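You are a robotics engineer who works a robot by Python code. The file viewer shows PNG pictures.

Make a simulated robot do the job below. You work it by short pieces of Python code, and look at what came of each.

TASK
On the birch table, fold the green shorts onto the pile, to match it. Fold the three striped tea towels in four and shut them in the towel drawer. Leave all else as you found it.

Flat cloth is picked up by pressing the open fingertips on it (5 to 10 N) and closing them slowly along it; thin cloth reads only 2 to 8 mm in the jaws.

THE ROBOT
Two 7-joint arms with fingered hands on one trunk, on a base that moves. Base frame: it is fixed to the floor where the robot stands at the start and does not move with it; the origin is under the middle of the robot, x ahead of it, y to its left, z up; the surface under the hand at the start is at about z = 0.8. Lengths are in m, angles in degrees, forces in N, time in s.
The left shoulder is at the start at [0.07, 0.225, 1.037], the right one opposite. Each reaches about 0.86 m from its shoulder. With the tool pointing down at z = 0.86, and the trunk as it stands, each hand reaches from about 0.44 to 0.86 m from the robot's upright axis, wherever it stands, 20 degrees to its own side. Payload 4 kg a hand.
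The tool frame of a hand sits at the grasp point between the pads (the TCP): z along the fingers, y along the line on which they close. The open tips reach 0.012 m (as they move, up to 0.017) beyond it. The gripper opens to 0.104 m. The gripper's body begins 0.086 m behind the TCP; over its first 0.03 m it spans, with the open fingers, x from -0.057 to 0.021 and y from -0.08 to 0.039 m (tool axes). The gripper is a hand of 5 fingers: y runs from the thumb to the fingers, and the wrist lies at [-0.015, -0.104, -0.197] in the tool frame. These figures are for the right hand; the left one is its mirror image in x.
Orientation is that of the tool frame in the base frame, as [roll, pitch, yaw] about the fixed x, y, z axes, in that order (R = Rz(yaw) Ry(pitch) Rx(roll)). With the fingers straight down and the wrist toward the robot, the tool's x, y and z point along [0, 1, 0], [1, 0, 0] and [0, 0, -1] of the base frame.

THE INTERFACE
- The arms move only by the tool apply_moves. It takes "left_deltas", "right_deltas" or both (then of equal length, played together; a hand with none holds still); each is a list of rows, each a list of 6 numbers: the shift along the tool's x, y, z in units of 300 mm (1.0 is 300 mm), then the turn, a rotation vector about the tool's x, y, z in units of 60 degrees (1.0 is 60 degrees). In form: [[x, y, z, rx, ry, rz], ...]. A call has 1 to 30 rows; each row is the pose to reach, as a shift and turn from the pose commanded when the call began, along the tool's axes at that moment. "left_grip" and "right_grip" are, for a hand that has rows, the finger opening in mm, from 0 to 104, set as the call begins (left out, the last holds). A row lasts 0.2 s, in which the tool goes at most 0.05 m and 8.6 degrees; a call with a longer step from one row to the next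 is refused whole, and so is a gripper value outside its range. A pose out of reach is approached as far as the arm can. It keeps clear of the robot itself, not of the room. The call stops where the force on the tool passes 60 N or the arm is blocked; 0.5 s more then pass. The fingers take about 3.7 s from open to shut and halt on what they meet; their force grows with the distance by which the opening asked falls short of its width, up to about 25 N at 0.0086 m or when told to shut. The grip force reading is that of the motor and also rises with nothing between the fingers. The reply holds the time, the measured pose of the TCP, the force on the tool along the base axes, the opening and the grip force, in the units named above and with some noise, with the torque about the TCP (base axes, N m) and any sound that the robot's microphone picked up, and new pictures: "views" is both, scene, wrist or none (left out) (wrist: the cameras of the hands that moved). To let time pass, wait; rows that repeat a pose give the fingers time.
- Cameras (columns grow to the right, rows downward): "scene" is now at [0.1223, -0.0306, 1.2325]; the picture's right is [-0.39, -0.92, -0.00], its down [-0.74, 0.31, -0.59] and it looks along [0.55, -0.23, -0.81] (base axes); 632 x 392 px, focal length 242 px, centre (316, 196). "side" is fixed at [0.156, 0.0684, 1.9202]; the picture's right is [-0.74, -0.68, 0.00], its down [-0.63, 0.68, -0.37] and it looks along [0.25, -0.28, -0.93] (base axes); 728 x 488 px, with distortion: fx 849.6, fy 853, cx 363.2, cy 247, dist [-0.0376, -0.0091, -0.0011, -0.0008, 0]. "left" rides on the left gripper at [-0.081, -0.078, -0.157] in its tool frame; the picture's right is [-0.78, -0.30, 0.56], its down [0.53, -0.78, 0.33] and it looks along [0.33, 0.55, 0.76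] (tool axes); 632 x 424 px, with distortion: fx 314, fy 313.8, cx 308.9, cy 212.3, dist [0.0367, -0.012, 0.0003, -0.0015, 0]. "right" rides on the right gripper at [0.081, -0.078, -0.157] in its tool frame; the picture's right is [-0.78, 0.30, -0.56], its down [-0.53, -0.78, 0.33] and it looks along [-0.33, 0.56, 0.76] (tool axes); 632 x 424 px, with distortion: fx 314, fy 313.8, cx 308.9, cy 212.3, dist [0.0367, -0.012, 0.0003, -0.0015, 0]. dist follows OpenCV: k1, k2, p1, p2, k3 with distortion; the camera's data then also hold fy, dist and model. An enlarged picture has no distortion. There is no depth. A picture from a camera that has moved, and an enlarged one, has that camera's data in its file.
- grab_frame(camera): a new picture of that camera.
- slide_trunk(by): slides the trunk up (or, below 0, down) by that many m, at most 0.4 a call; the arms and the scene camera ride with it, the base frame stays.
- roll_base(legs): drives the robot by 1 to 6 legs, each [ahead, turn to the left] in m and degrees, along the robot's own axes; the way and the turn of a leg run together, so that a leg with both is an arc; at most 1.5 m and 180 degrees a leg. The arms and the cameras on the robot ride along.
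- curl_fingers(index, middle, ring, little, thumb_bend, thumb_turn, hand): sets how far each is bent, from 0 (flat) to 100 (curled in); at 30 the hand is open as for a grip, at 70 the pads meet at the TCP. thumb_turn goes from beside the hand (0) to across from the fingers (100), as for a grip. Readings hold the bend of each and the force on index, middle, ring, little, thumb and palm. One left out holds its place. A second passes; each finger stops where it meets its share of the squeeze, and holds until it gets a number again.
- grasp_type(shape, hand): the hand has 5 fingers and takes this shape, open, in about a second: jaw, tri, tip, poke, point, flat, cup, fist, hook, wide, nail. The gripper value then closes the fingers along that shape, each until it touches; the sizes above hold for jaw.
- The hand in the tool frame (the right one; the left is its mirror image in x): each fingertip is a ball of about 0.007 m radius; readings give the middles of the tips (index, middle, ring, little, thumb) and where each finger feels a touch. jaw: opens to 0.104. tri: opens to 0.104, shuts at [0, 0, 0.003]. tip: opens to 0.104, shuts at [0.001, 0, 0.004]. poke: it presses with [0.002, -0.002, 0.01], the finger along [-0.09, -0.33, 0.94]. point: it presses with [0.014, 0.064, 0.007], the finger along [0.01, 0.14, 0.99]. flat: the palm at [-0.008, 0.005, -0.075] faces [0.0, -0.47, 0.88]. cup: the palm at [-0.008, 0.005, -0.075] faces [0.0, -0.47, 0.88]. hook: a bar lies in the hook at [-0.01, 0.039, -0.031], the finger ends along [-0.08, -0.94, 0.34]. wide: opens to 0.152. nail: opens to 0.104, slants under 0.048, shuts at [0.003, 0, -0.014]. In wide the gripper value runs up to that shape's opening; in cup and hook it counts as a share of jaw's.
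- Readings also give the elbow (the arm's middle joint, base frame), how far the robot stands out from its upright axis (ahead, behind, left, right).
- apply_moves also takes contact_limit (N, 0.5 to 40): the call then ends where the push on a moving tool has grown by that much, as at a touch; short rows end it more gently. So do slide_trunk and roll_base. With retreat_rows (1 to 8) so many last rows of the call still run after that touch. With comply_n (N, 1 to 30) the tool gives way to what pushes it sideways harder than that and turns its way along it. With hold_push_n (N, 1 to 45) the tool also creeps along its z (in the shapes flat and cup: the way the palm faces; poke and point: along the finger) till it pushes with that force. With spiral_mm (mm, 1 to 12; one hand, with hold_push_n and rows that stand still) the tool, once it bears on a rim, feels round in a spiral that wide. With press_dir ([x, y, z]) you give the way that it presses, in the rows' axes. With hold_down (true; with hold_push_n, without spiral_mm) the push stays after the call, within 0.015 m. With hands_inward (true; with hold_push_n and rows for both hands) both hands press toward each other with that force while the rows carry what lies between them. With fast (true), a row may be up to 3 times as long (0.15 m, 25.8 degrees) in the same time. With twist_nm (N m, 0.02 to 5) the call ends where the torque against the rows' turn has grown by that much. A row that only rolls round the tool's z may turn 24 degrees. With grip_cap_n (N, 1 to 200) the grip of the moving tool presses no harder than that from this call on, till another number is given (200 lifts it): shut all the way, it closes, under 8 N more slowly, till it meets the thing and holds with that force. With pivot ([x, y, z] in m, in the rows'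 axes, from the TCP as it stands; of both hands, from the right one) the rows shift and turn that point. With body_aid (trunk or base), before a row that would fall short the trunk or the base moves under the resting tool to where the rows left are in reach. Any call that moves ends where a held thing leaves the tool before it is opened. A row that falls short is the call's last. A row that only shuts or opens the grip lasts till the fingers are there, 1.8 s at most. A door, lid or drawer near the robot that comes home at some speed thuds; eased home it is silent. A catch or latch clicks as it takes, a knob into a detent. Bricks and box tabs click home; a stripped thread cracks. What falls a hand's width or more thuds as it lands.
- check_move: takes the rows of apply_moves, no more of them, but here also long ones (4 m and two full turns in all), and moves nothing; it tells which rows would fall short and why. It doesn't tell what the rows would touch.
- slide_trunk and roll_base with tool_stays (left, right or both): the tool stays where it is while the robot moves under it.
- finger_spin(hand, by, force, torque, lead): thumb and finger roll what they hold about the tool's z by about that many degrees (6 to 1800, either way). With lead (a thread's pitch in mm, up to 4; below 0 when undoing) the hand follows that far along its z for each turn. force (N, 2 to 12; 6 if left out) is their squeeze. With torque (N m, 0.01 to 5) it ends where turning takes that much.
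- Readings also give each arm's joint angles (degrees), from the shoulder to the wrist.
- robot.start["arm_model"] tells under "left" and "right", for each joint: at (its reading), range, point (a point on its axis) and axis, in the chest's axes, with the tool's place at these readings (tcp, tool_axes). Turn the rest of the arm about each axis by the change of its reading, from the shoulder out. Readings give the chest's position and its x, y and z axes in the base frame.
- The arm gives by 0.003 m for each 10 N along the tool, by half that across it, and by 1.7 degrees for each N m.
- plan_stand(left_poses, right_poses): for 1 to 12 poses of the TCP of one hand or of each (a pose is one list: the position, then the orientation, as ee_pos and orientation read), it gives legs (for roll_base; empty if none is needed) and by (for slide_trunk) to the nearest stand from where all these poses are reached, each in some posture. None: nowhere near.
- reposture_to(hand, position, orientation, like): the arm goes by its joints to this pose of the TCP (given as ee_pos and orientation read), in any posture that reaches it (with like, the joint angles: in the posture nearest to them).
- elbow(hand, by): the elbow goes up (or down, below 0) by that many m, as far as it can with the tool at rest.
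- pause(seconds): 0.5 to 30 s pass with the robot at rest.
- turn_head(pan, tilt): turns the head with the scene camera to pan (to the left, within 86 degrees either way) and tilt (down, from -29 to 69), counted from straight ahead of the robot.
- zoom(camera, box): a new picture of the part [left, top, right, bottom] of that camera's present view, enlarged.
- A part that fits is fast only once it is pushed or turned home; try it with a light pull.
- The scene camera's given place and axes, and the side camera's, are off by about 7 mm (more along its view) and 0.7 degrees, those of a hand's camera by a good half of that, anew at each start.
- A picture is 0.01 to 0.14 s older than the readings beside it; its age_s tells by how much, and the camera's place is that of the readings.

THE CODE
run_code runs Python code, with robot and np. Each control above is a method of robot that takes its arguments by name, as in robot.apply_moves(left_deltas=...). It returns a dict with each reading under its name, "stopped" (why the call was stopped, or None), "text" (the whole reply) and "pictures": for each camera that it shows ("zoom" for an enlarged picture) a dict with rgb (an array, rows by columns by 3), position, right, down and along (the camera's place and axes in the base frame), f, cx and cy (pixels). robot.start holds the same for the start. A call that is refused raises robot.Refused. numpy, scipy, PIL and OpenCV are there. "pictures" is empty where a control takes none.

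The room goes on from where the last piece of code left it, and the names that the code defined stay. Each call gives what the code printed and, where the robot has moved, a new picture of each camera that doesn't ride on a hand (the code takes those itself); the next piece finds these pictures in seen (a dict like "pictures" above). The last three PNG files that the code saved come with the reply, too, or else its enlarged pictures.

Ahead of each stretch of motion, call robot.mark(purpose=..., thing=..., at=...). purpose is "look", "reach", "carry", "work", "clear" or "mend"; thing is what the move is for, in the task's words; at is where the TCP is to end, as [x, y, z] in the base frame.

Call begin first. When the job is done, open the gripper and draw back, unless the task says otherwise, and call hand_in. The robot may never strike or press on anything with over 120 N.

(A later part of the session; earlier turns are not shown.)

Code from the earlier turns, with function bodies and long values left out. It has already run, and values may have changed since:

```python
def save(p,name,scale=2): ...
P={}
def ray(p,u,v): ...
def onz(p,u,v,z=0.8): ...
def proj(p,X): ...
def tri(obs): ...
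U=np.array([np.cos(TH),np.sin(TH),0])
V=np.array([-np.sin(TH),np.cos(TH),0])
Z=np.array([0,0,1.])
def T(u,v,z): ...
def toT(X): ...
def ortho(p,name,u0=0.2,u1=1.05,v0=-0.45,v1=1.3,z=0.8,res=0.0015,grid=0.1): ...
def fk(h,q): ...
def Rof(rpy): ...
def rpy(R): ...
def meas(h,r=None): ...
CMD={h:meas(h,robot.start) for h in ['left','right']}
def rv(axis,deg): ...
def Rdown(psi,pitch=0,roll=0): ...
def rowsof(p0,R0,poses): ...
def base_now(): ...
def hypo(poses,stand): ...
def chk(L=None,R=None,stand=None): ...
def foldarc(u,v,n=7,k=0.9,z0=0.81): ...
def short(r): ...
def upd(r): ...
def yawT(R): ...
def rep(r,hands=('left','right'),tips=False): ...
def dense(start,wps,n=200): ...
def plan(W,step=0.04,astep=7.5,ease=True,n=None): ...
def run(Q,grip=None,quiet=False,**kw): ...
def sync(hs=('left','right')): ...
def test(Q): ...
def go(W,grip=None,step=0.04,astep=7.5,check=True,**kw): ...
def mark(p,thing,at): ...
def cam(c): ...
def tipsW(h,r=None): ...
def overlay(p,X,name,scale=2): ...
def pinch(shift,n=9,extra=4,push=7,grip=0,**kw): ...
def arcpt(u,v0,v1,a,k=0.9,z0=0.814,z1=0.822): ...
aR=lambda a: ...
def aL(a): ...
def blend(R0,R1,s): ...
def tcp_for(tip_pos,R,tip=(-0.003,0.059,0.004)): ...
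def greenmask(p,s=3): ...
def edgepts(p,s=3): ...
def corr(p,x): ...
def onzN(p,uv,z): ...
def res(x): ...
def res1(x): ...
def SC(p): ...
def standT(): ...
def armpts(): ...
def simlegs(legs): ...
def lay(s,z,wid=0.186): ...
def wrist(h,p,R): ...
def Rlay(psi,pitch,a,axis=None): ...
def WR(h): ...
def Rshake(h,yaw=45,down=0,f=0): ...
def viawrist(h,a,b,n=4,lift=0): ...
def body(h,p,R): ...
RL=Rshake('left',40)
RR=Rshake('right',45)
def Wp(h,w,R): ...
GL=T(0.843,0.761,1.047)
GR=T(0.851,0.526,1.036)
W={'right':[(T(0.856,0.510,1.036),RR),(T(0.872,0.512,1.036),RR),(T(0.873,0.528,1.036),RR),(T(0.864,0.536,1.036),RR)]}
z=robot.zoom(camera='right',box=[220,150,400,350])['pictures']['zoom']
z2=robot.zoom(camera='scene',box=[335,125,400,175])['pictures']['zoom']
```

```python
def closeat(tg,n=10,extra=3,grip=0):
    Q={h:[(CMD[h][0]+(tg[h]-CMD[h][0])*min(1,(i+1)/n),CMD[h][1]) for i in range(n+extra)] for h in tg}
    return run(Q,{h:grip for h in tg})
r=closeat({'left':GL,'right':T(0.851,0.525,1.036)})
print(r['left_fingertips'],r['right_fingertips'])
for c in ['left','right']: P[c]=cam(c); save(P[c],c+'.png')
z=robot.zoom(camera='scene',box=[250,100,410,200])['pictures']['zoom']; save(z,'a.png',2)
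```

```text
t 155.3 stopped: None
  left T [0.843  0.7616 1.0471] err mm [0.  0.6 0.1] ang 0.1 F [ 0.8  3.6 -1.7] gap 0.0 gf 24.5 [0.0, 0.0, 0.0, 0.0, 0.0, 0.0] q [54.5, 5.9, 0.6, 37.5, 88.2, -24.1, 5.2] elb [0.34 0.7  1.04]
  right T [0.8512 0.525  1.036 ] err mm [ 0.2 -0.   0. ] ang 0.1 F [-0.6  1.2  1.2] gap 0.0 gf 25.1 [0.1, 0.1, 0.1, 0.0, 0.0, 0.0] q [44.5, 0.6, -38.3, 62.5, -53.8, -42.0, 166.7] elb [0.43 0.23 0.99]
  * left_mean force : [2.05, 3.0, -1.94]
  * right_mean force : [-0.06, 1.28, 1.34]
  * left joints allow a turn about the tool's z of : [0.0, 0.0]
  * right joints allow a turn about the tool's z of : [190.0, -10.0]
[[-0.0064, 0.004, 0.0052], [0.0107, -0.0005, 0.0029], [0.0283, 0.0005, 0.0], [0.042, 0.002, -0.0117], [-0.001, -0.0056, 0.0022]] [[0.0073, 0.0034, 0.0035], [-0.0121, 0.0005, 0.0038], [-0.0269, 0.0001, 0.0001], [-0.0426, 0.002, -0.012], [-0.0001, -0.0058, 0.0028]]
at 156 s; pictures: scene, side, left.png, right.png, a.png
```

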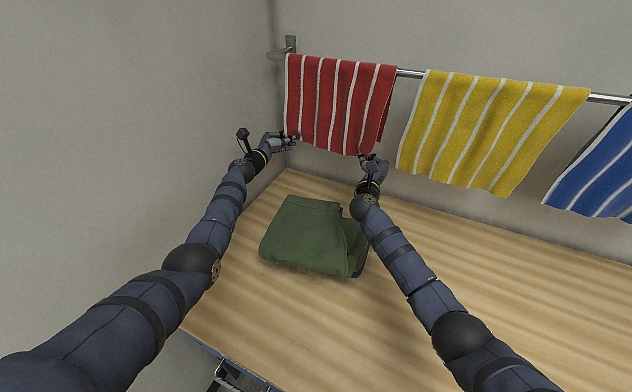

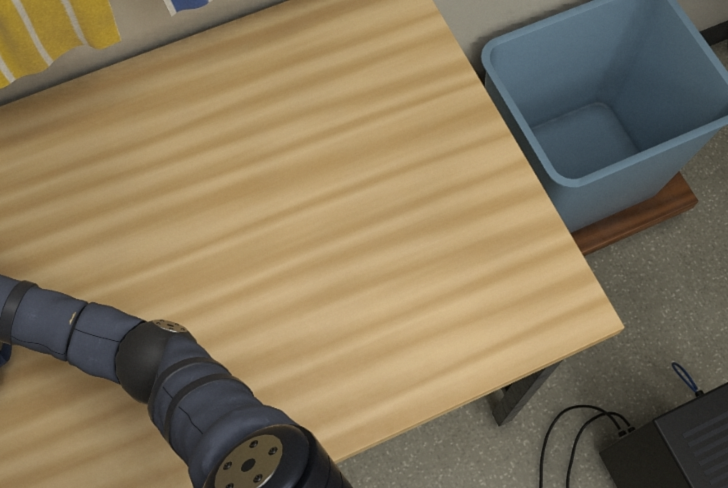

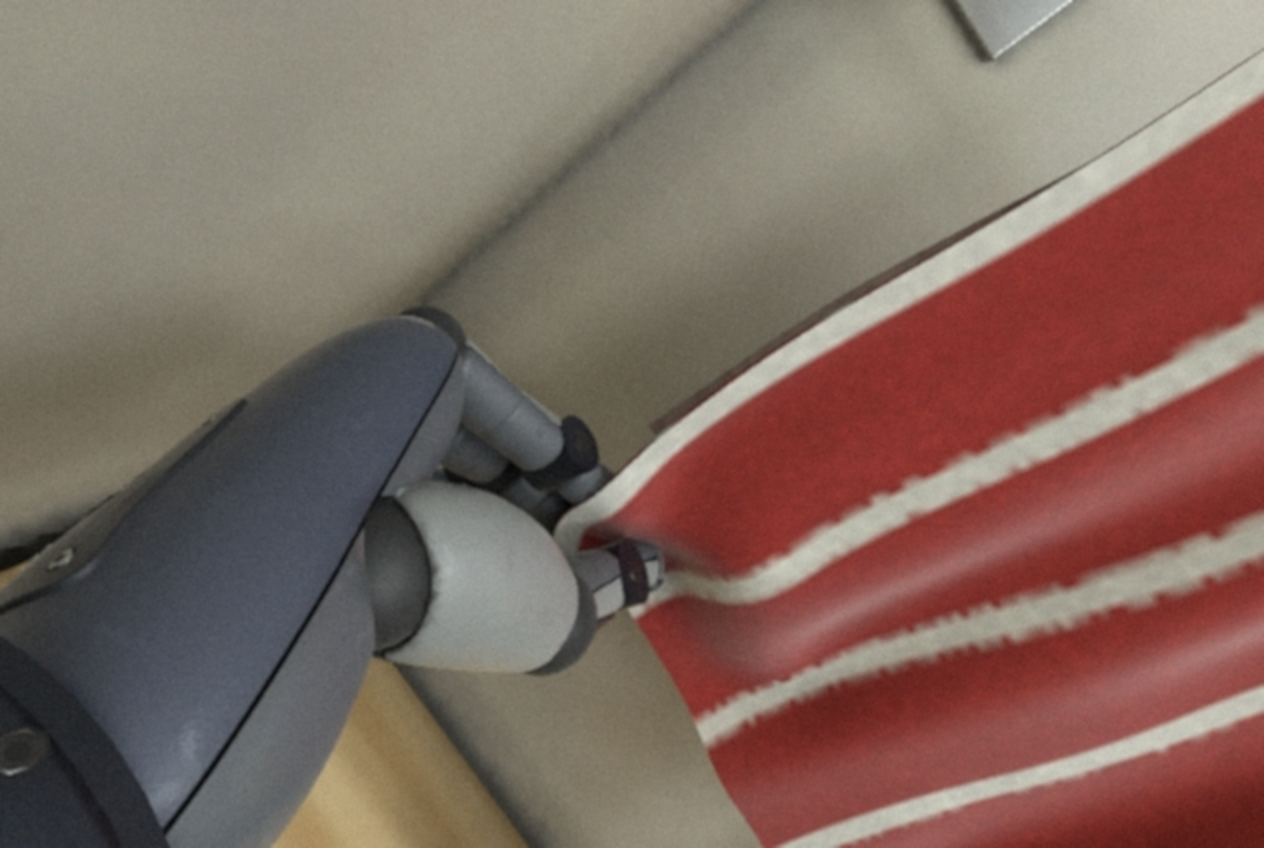

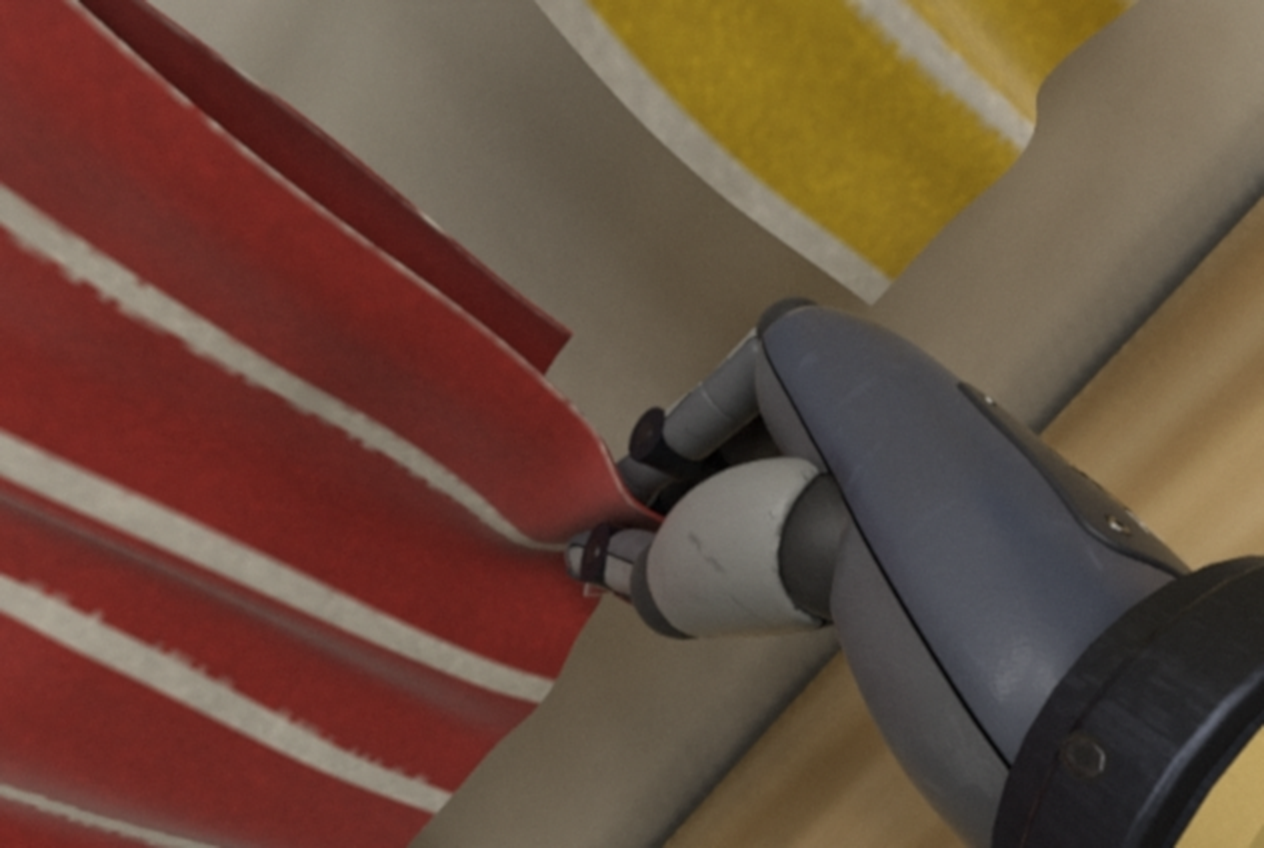

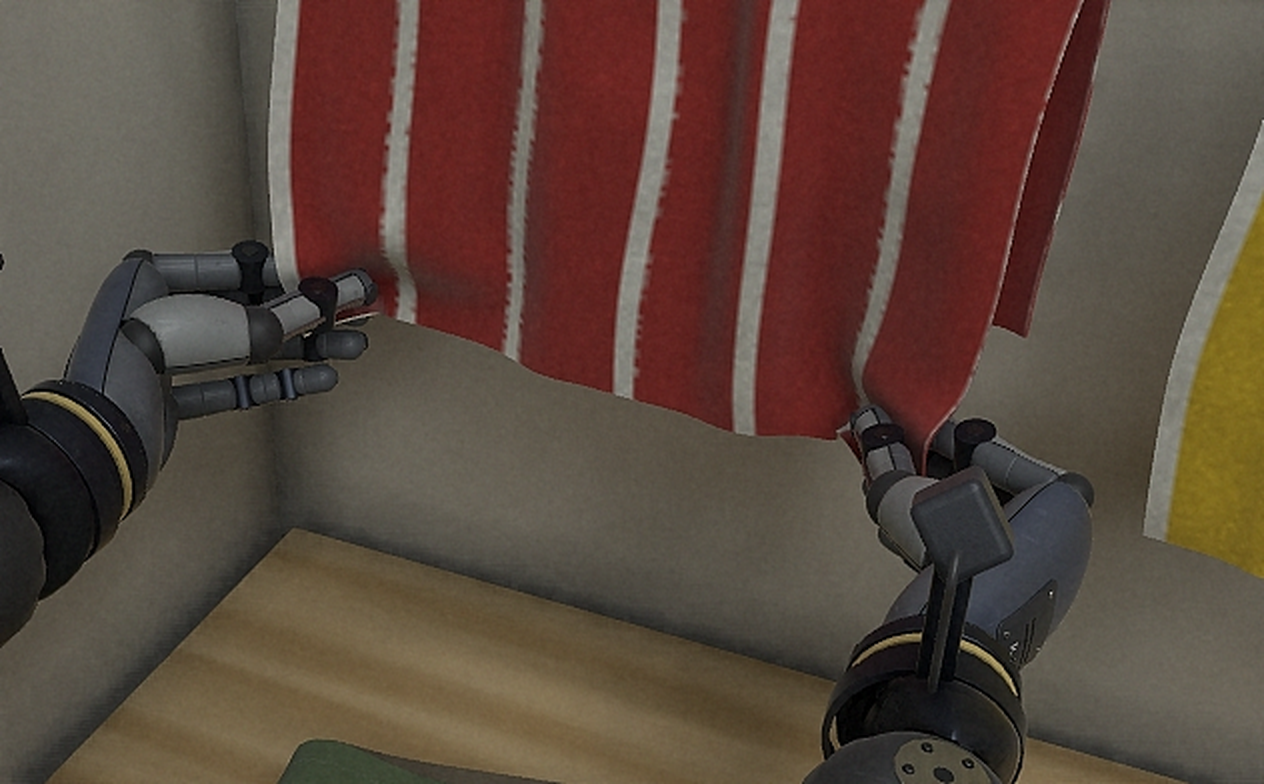

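```python
def pair(u,v,z,down,f=0,wid=0.236,yaw=45,dz=0.0):
    c=T(u,v,z); hv=rv(Z,f)@V
    return (c+hv*wid/2+dz*Z,Rshake('left',yaw,down,f)),(c-hv*wid/2-dz*Z,Rshake('right',yaw,down,f))
def WW(ps): return {'left':[p[0] for p in ps],'right':[p[1] for p in ps]}
ps=[pair(0.77,0.635,1.07,10,dz=0.004,yaw=43),pair(0.68,0.615,1.19,25,dz=0.002),pair(0.635,0.595,1.38,32),pair(0.60,0.575,1.55,24),pair(0.565,0.56,1.67,12)]
Q=plan(WW(ps),step=0.03,astep=5); t_=test(Q); print(len(Q['left']),t_)
if not t_:
    mark('carry','the red striped tea towel',ps[-1][0][0])
    r=go(WW(ps[:3]),step=0.03,astep=5)
    for c in ['left','right']: P[c]=cam(c); save(P[c],c+'.png')
```

```text
27 {'right': "row 13, 14, 15, 16, 17, 18, 19, 20, 21, 22, 23, 24, 25, 26, 27 (row 13: the arm would meet the robot's body; short by 0.012 m and 0.0 degrees; another posture of the arm reaches the last pose; with body_aid the robot looks for a place from which the rows are in reach)"}
at 156 s; pictures: scene, side
```

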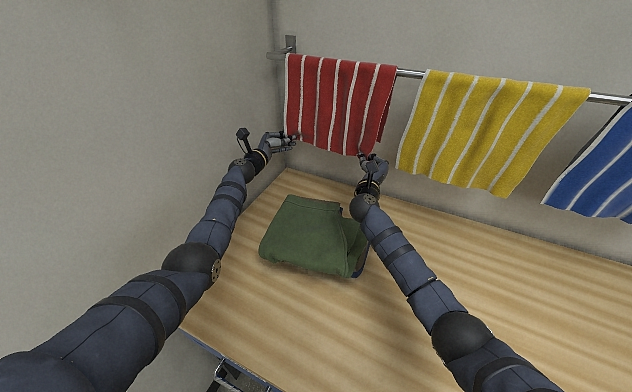

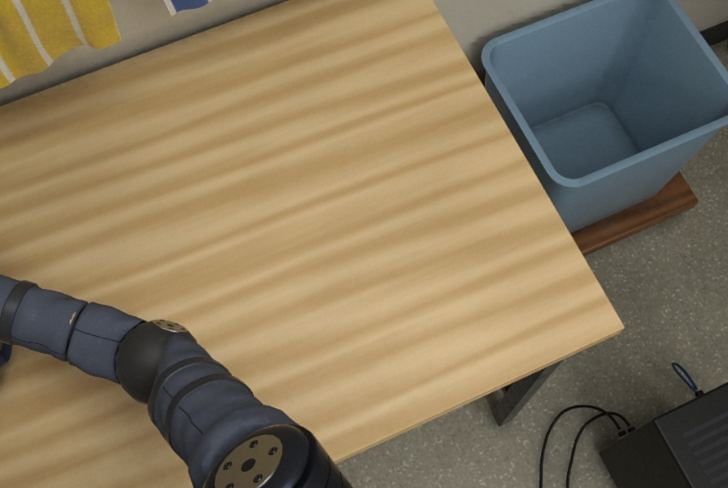

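```python
cands={'a':[pair(0.78,0.635,1.07,10,dz=0.004,yaw=43),pair(0.72,0.615,1.19,22,dz=0.002),pair(0.71,0.59,1.38,25),pair(0.68,0.57,1.55,15),pair(0.60,0.55,1.68,5)],
'b':[pair(0.78,0.635,1.07,8,dz=0.004,yaw=44),pair(0.71,0.61,1.19,15,dz=0.002,yaw=50),pair(0.69,0.575,1.38,15,yaw=55),pair(0.66,0.555,1.55,10,yaw=55),pair(0.59,0.54,1.68,0,yaw=55)],
'c':[pair(0.78,0.635,1.07,12,dz=0.004,yaw=44),pair(0.71,0.61,1.19,30,dz=0.002,yaw=52),pair(0.69,0.575,1.38,35,yaw=60),pair(0.65,0.555,1.55,25,yaw=60),pair(0.58,0.54,1.67,12,yaw=60)]}
for k,ps in cands.items():
    Q=plan(WW(ps),step=0.03,astep=5); print(k,len(Q['left']),test(Q))
```

```text
a 27 {}
b 27 {}
c 26 {}
at 156 s; pictures: scene, side
```

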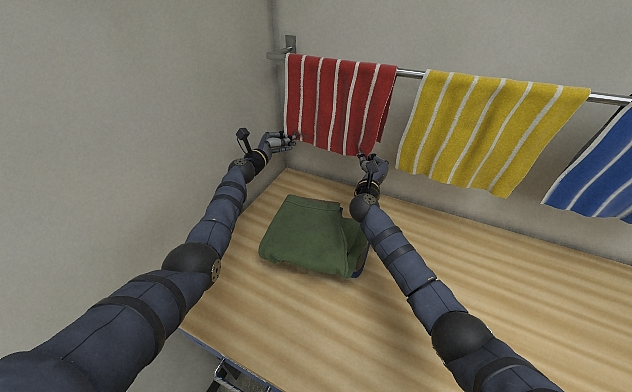

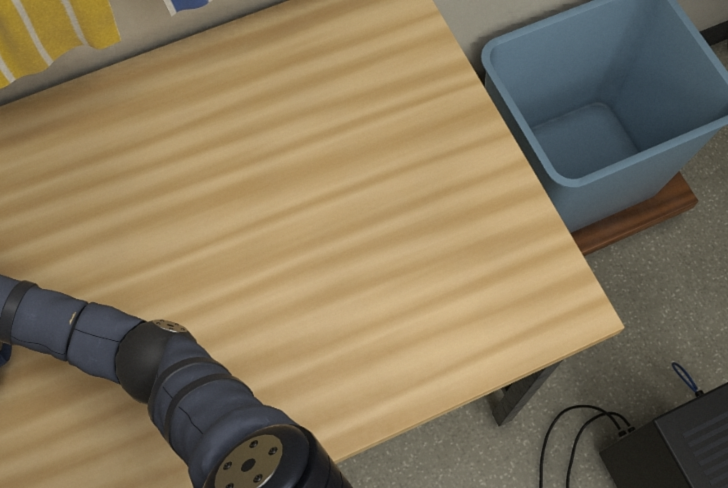

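```python
ps=cands['c']
mark('carry','the red striped tea towel',ps[-1][0][0])
r=go(WW(ps[:3]),step=0.03,astep=5)
for c in ['left','right']: P[c]=cam(c); save(P[c],c+'.png')
```

```text
t 159.7 stopped: None
  left T [0.6896 0.6936 1.3801] err mm [-0.4  0.6  0.1] ang 0.1 F [-0.7  2.1 -1.9] gap 0.0 gf 24.5 [0.0, 0.0, 0.0, 0.1, 0.0, 0.1] q [88.0, 19.1, -14.3, 63.2, 59.7, -94.8, 86.6] elb [0.35 0.77 1.22]
  right T [0.69   0.4576 1.3796] err mm [ 0.   0.6 -0.4] ang 0.2 F [-0.9  1.9  1.6] gap 0.0 gf 25.0 [0.1, 0.0, 0.0, 0.0, 0.0, 0.1] q [86.7, 14.4, -31.4, 96.3, 36.8, -107.4, 137.0] elb [0.53 0.17 1.21]
  * left joints allow a turn about the tool's z of : [120.0, -40.0]
  * right joints allow a turn about the tool's z of : [40.0, -360.0]
at 161 s; pictures: scene, side, left.png, right.png
```

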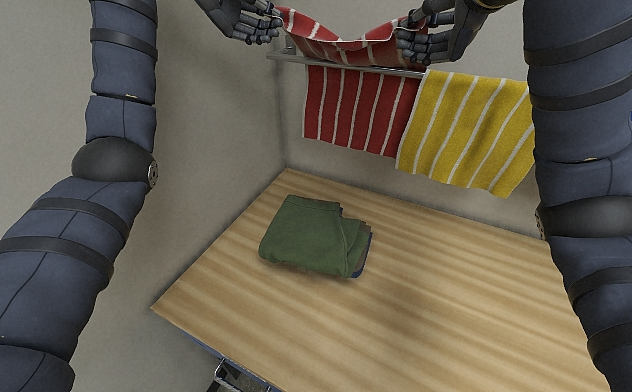

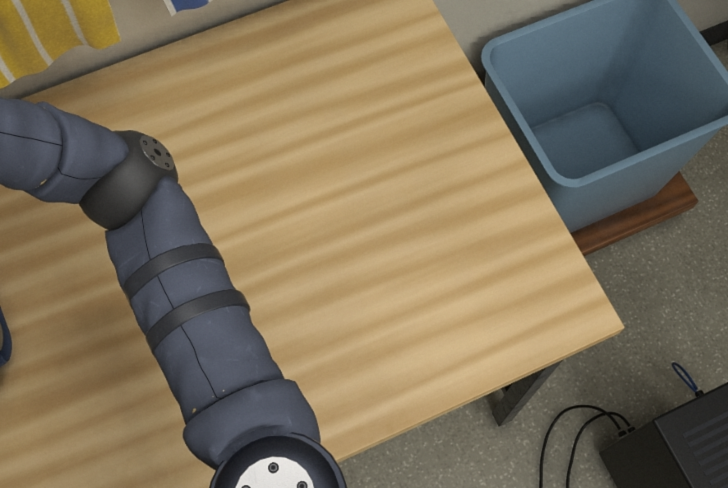

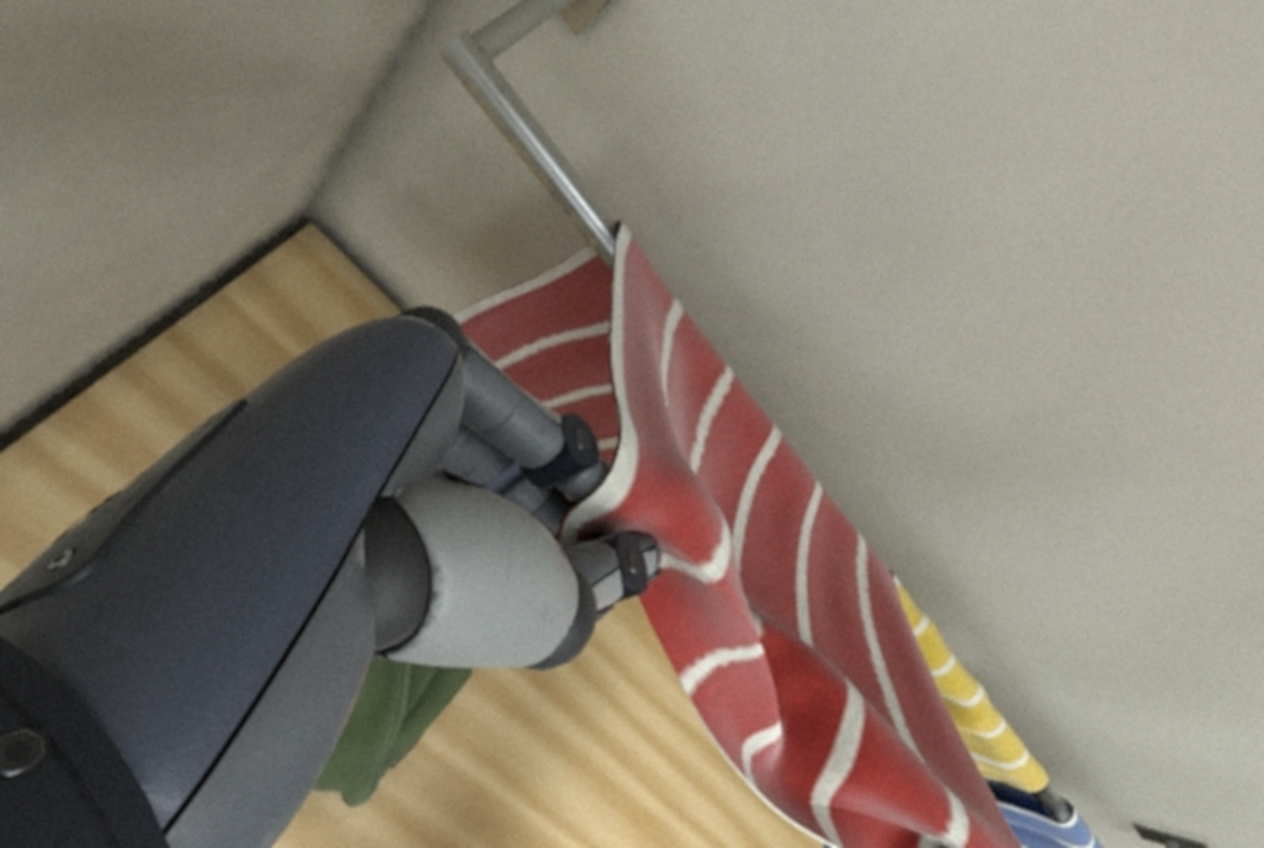

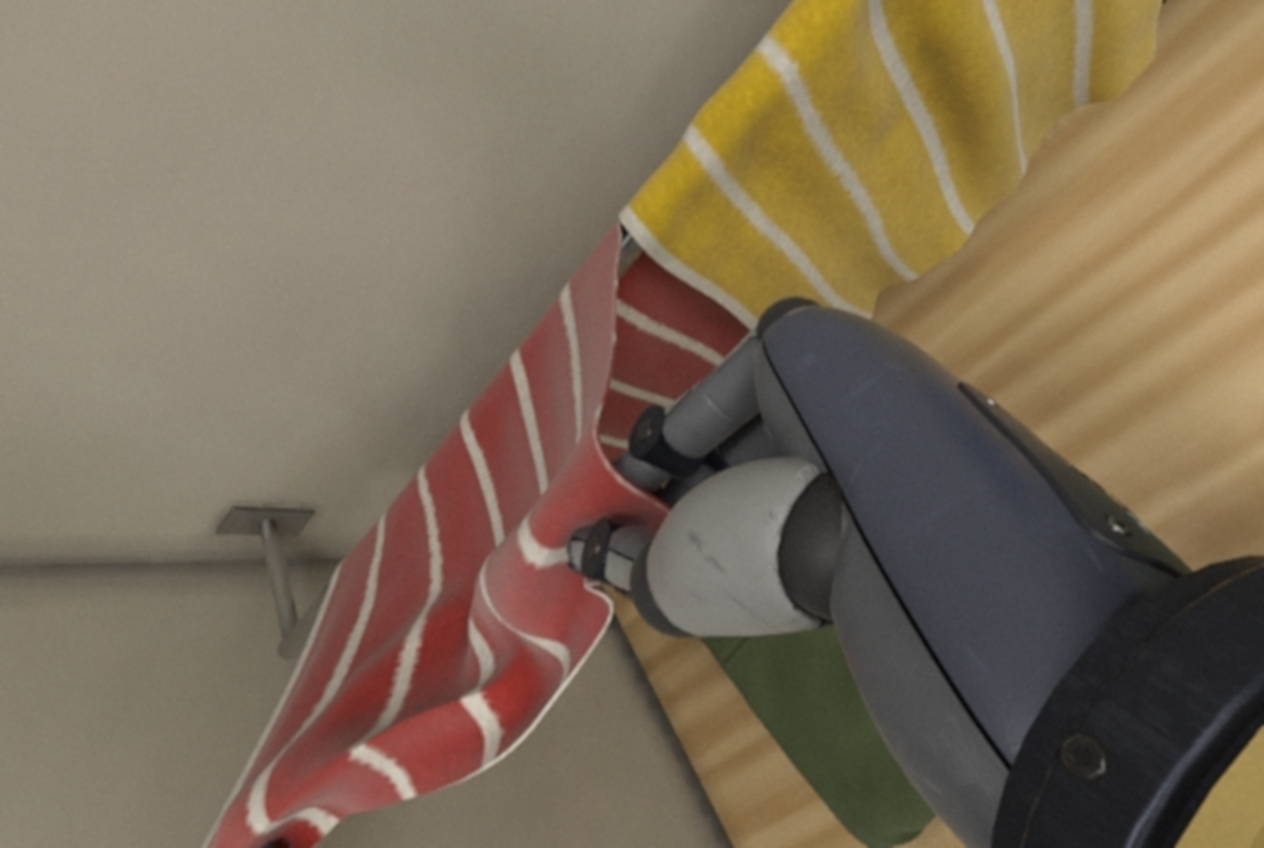

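```python
ps=[pair(0.655,0.58,1.55,25,yaw=60,wid=0.248),pair(0.585,0.575,1.665,12,yaw=60,wid=0.25)]
r=go(WW(ps),step=0.03,astep=5)
for c in ['left','right']: P[c]=cam(c); save(P[c],c+'.png')
```

```text
t 163.5 stopped: None
  left T [0.5839 0.7005 1.6648] err mm [-1.1  0.5 -0.2] ang 0.2 F [-0.1  4.1 -4.4] gap 0.0 gf 25.1 [0.0, 0.0, 0.0, 0.0, 0.0, 0.0] q [123.3, 17.3, -11.9, 38.6, 58.6, -90.2, 77.9] elb [0.29 0.75 1.4 ]
  right T [0.5854 0.4504 1.6641] err mm [ 0.4  0.4 -0.9] ang 0.2 F [-0.   0.9  0.9] gap 0.0 gf 24.8 [0.0, 0.0, 0.0, 0.1, 0.1, 0.0] q [128.8, 12.0, -44.0, 71.2, 46.3, -98.9, 130.8] elb [0.45 0.17 1.43]
  * left joints allow a turn about the tool's z of : [100.0, -10.0]
  * right joints allow a turn about the tool's z of : [60.0, -110.0]
at 165 s; pictures: scene, side, left.png, right.png
```

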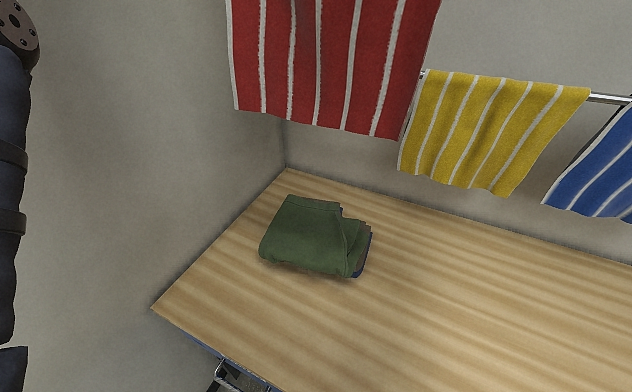

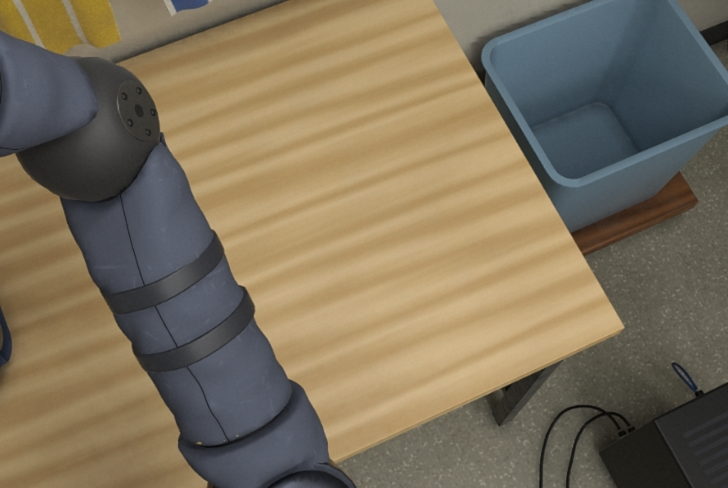

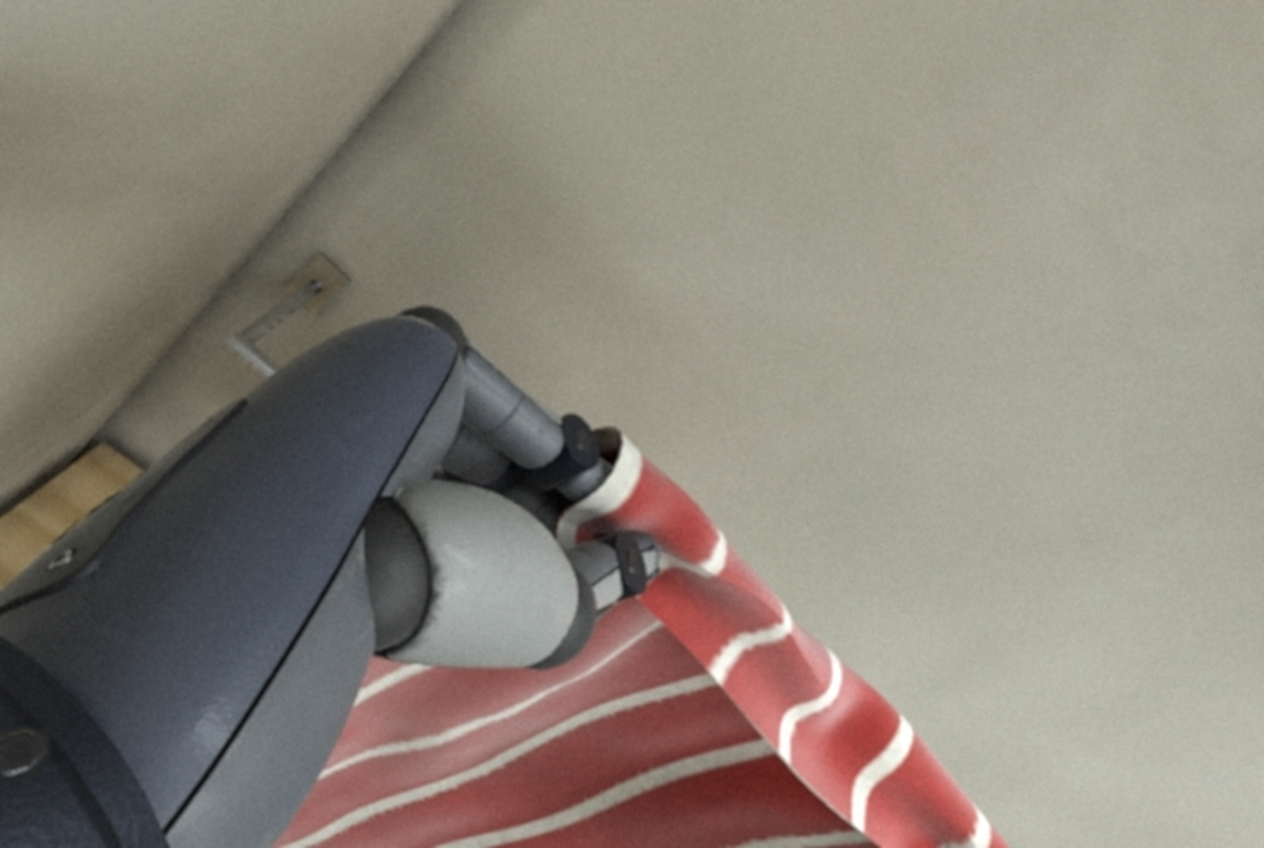

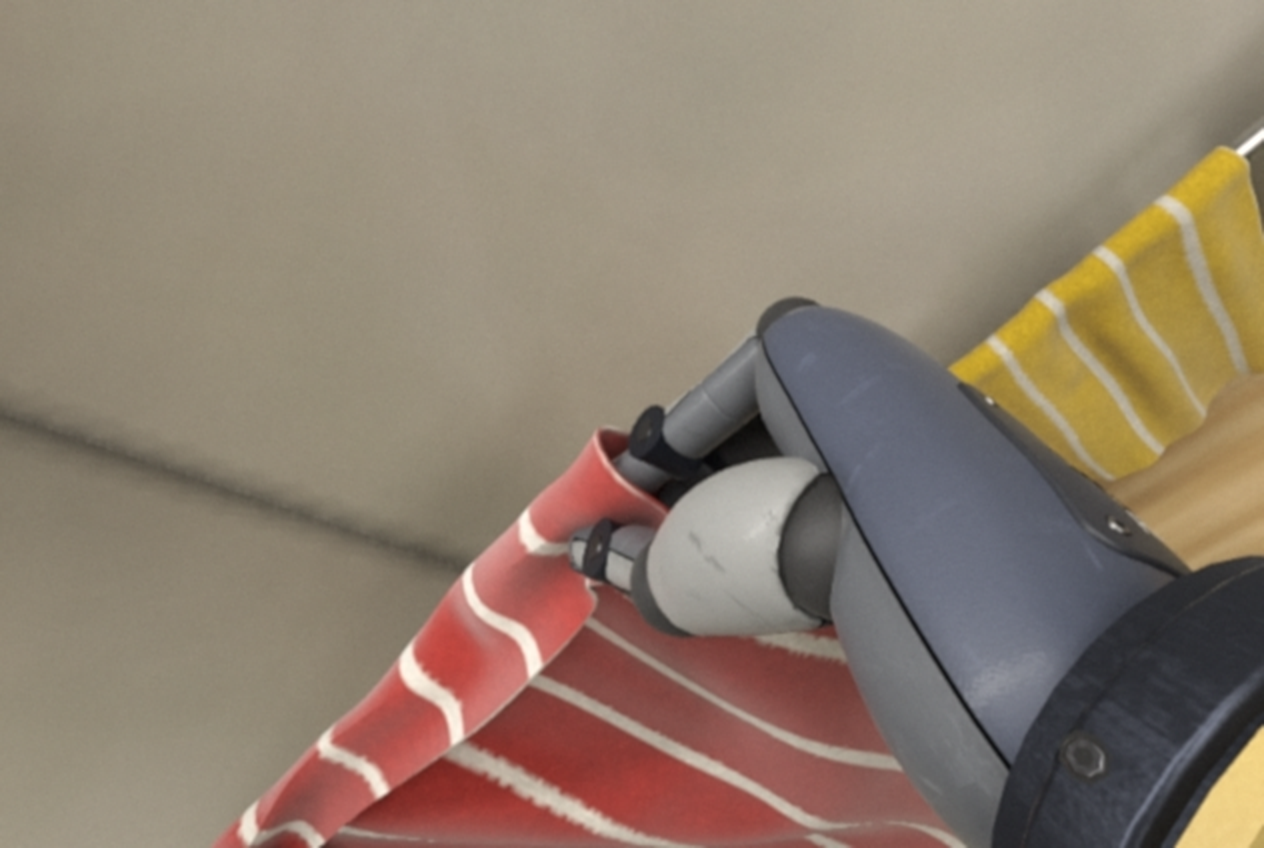

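```python
def onplane(p,u,v,X0,n):
    o,d=ray(p,u,v); return o+d*((X0-o)@n)/(d@n)
s=SC(seen['scene'])
for uu in (0.59,0.61):
    print([toT(onplane(s,a,b,T(uu,0,0),U)) for a,b in [(235,109),(398,140)]])
mark('carry','the red striped tea towel',T(0.52,0.22,1.3))
r=upd(robot.roll_base(legs=[[0,-30]])); sync(); print(standT())
r=upd(robot.turn_head(pan=-8,tilt=48))
Pn=T(0.52,0.10,0); FF=8; Fv=rv(Z,FF)@U
def lp(s,h,down,yaw,wid=0.25,off=0.0):
    c=toT(Pn+s*Fv+off*(rv(Z,FF)@V)); return pair(c[0],c[1],0.801+h,down,FF,wid,yaw)
path=[lp(-0.01,0.50,25,60),lp(0.02,0.43,30,60),lp(0.13,0.32,42,60),lp(0.25,0.19,55,58),lp(0.19,0.17,62,55),lp(0.11,0.125,68,50),lp(0.05,0.07,74,45,0.246),lp(0.022,0.028,78,42,0.244)]
Q=plan(WW(path),step=0.04,astep=7); print(len(Q['left']),test(Q))
```

```text
[array([0.59  , 0.7591, 1.2277]), array([0.59  , 0.4242, 1.2346])]
[array([0.61  , 0.7777, 1.2172]), array([0.61  , 0.4255, 1.2244])]
(np.float64(0.06808200032053494), np.float64(0.3499755151897839), np.float64(-14.2))
31 {'left ': 'row 11, 12, 13, 14, 15, 16 (row 11: joint 6, 7 at its end (1 is at the shoulder); short by 0.034 m and 4.0 degrees; another posture of the arm reaches the last pose; with body_aid the robot looks for a place from which the rows are in reach)'}
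at 169 s; pictures: scene, side
```

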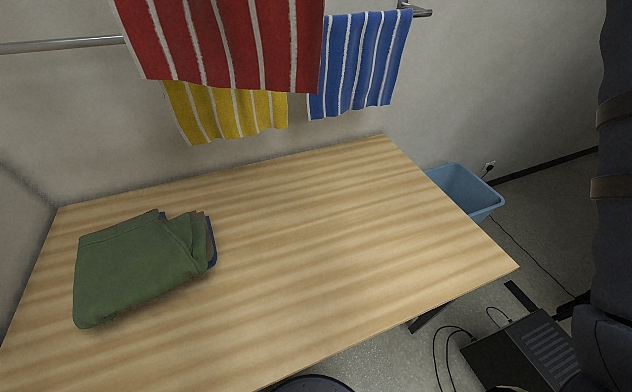

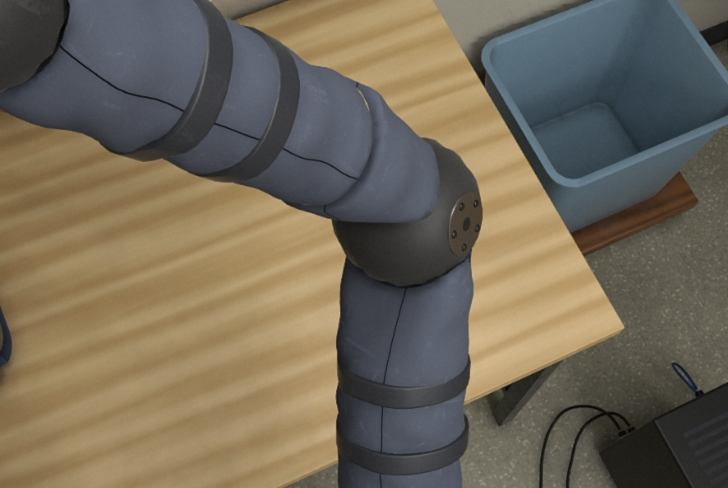

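```python
def laypath(d0,d1,d2,yaw0=60):
    return [lp(-0.01,0.48,d0,yaw0),lp(0.02,0.41,d1,yaw0),lp(0.13,0.30,d2,yaw0),lp(0.25,0.17,52,58),lp(0.19,0.16,60,55),lp(0.11,0.12,67,50),lp(0.05,0.07,73,45,0.246),lp(0.022,0.028,76,42,0.244)]
for a in [(10,15,32,60),(0,8,28,60),(15,22,38,72),(5,12,30,72)]:
    Q=plan(WW(laypath(*a)),step=0.04,astep=7); print(a,len(Q['left']),{k:v[:140] for k,v in test(Q).items()})
```

```text
(10, 15, 32, 60) 32 {'left ': 'row 11, 12, 13, 14, 15 (row 11: joint 6, 7 at its end (1 is at the shoulder); short by 0.039 m and 4.0 degrees; another posture of the arm r'}
(0, 8, 28, 60) 32 {'left ': 'row 11, 12, 13, 14, 15 (row 11: joint 6, 7 at its end (1 is at the shoulder); short by 0.028 m and 3.0 degrees; another posture of the arm r'}
(15, 22, 38, 72) 32 {}
(5, 12, 30, 72) 32 {}
at 172 s; pictures: scene, side
```

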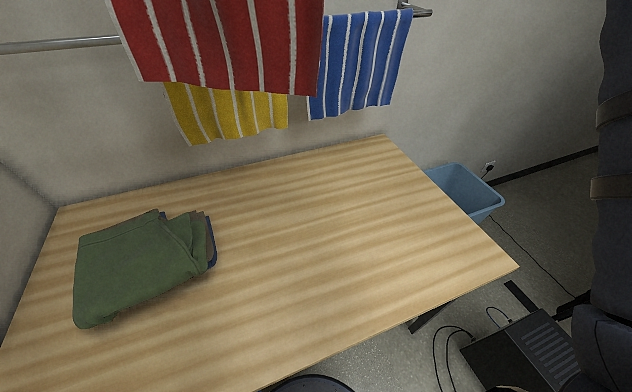

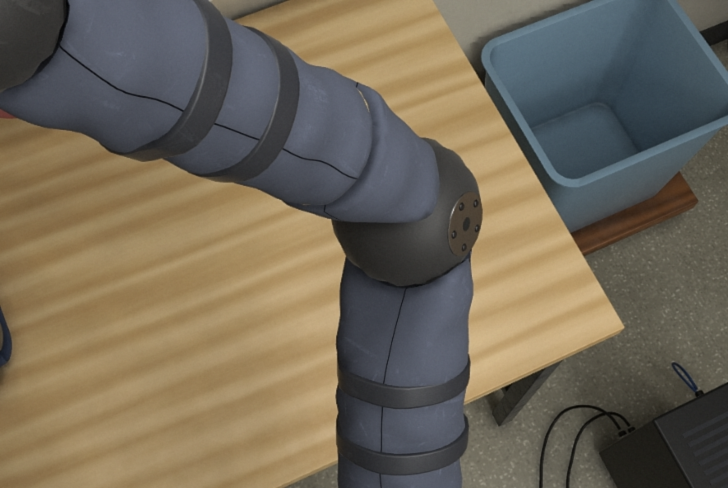

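```python
path=laypath(15,22,38,72)
mark('carry','the red striped tea towel',path[0][0][0])
r=go(WW(path[:1]),step=0.03,astep=4)
P['s10']=cam('scene'); P['sd10']=cam('side'); save(P['s10'],'a.png'); save(P['sd10'],'b.png',1.5)
P['left']=cam('left'); save(P['left'],'left.png')
```

```text
t 175.9 stopped: None
  left T [0.4926 0.2224 1.281 ] err mm [-0.1  0.  -0. ] ang 0.4 F [ 2.6  2.6 -0.8] gap 0.0 gf 25.1 [0.0, 0.0, 0.0, 0.1, 0.0, 0.1] q [83.6, 17.0, -60.8, 141.4, 22.1, -115.0, 170.3] elb [0.52 0.55 1.19]
  right T [ 0.5269 -0.0246  1.2807] err mm [-0.6  0.6 -0.3] ang 0.2 F [-0.2  1.8  0.7] gap 0.0 gf 25.1 [0.0, 0.0, 0.1, 0.1, 0.0, 0.0] q [45.5, 46.4, 2.1, 97.6, 103.0, -78.0, 69.2] elb [ 0.2  -0.16  1.07]
  * left joints allow a turn about the tool's z of : [20.0, 0.0]
  * right joints allow a turn about the tool's z of : [90.0, -140.0]
at 178 s; pictures: scene, side, a.png, b.png, left.png
```

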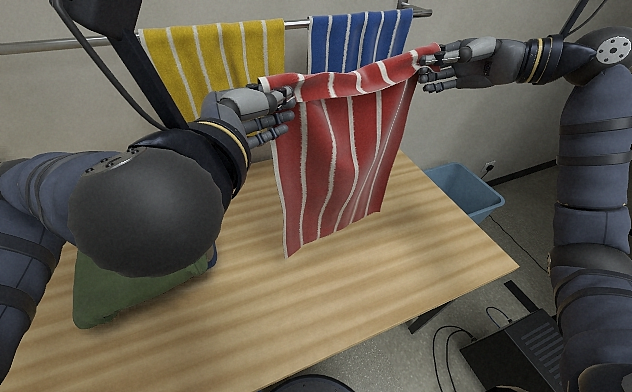

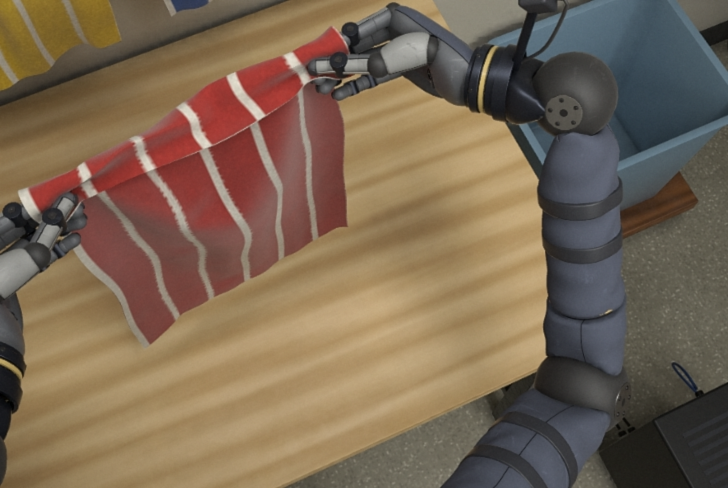

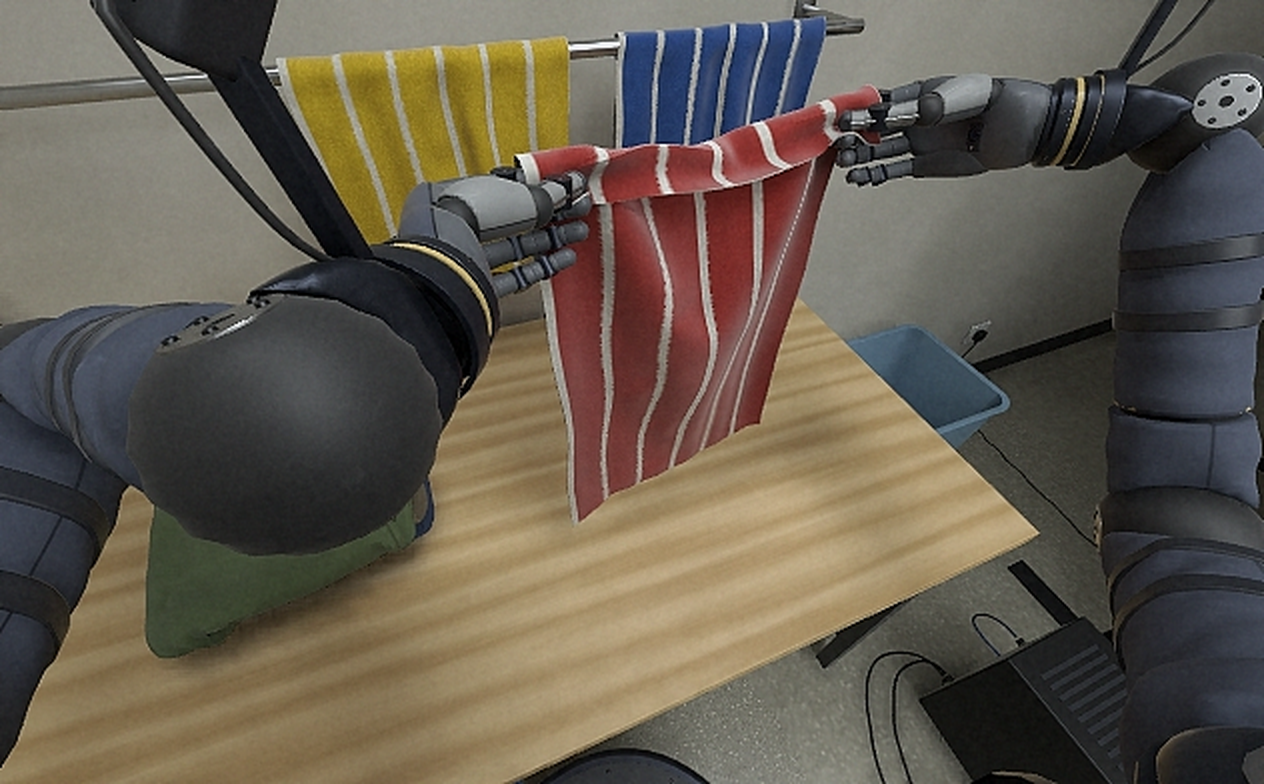

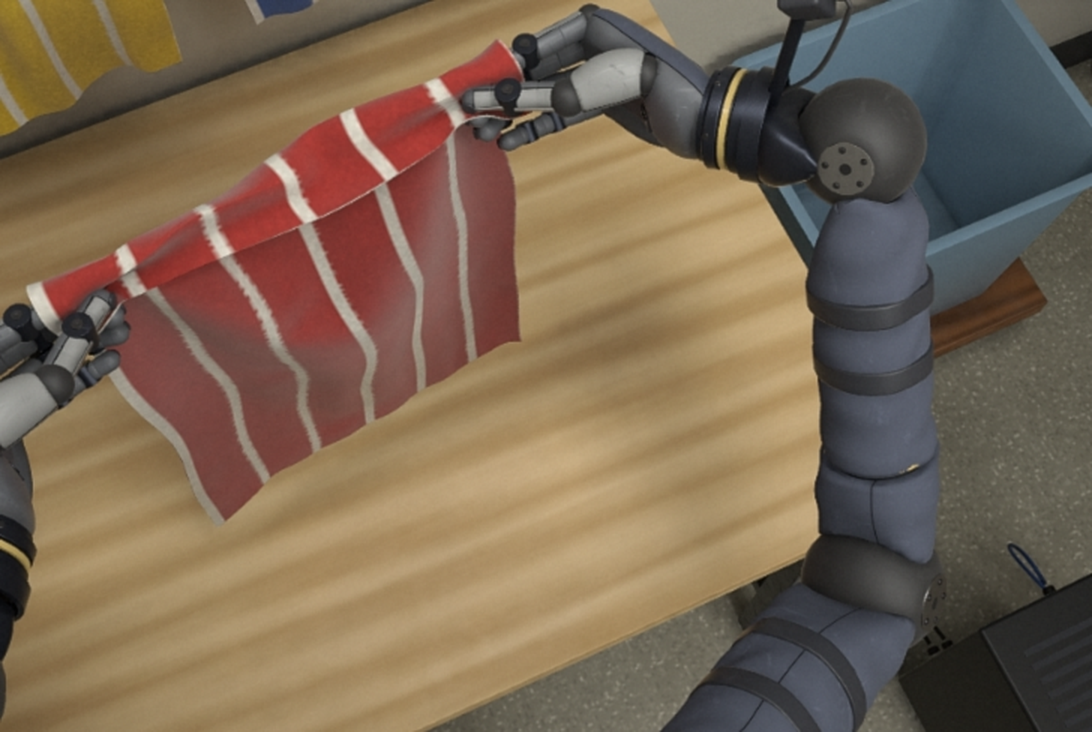

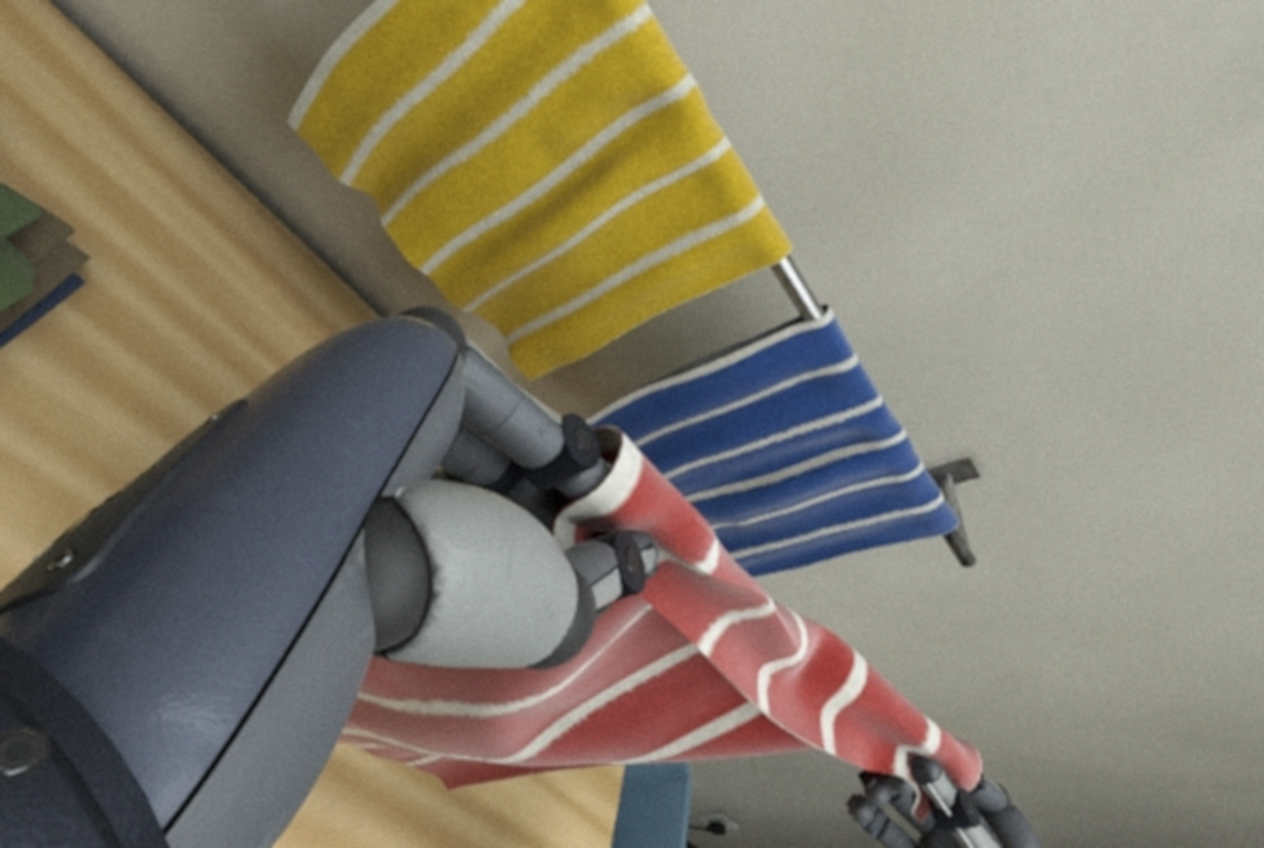

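```python
s=SC(P['s10'])
for o in [[(s,289,261.5),(P['sd10'],148,348.7)],[(s,380,212),(P['sd10'],347.3,228)]]:
    X,e=tri(o); print(toT(X),np.round(e,3),'s',(X-Pn)@Fv)
for o in [[(s,139.5,29),(P['left'],0,0)][:1]+[(SC(P['s6']),426.5,69),(SC(P['s2']),174,138)]]: print(toT(tri(o)[0]))
```

```text
[0.4938 0.2558 0.8544] [0.002 0.002] s -0.0043044383919939614
[ 0.5438 -0.0461  0.8558] [0.001 0.001] s 0.003185830802221125
[0.86   0.4194 1.2814]
at 178 s; pictures: none, as the robot has not moved
```

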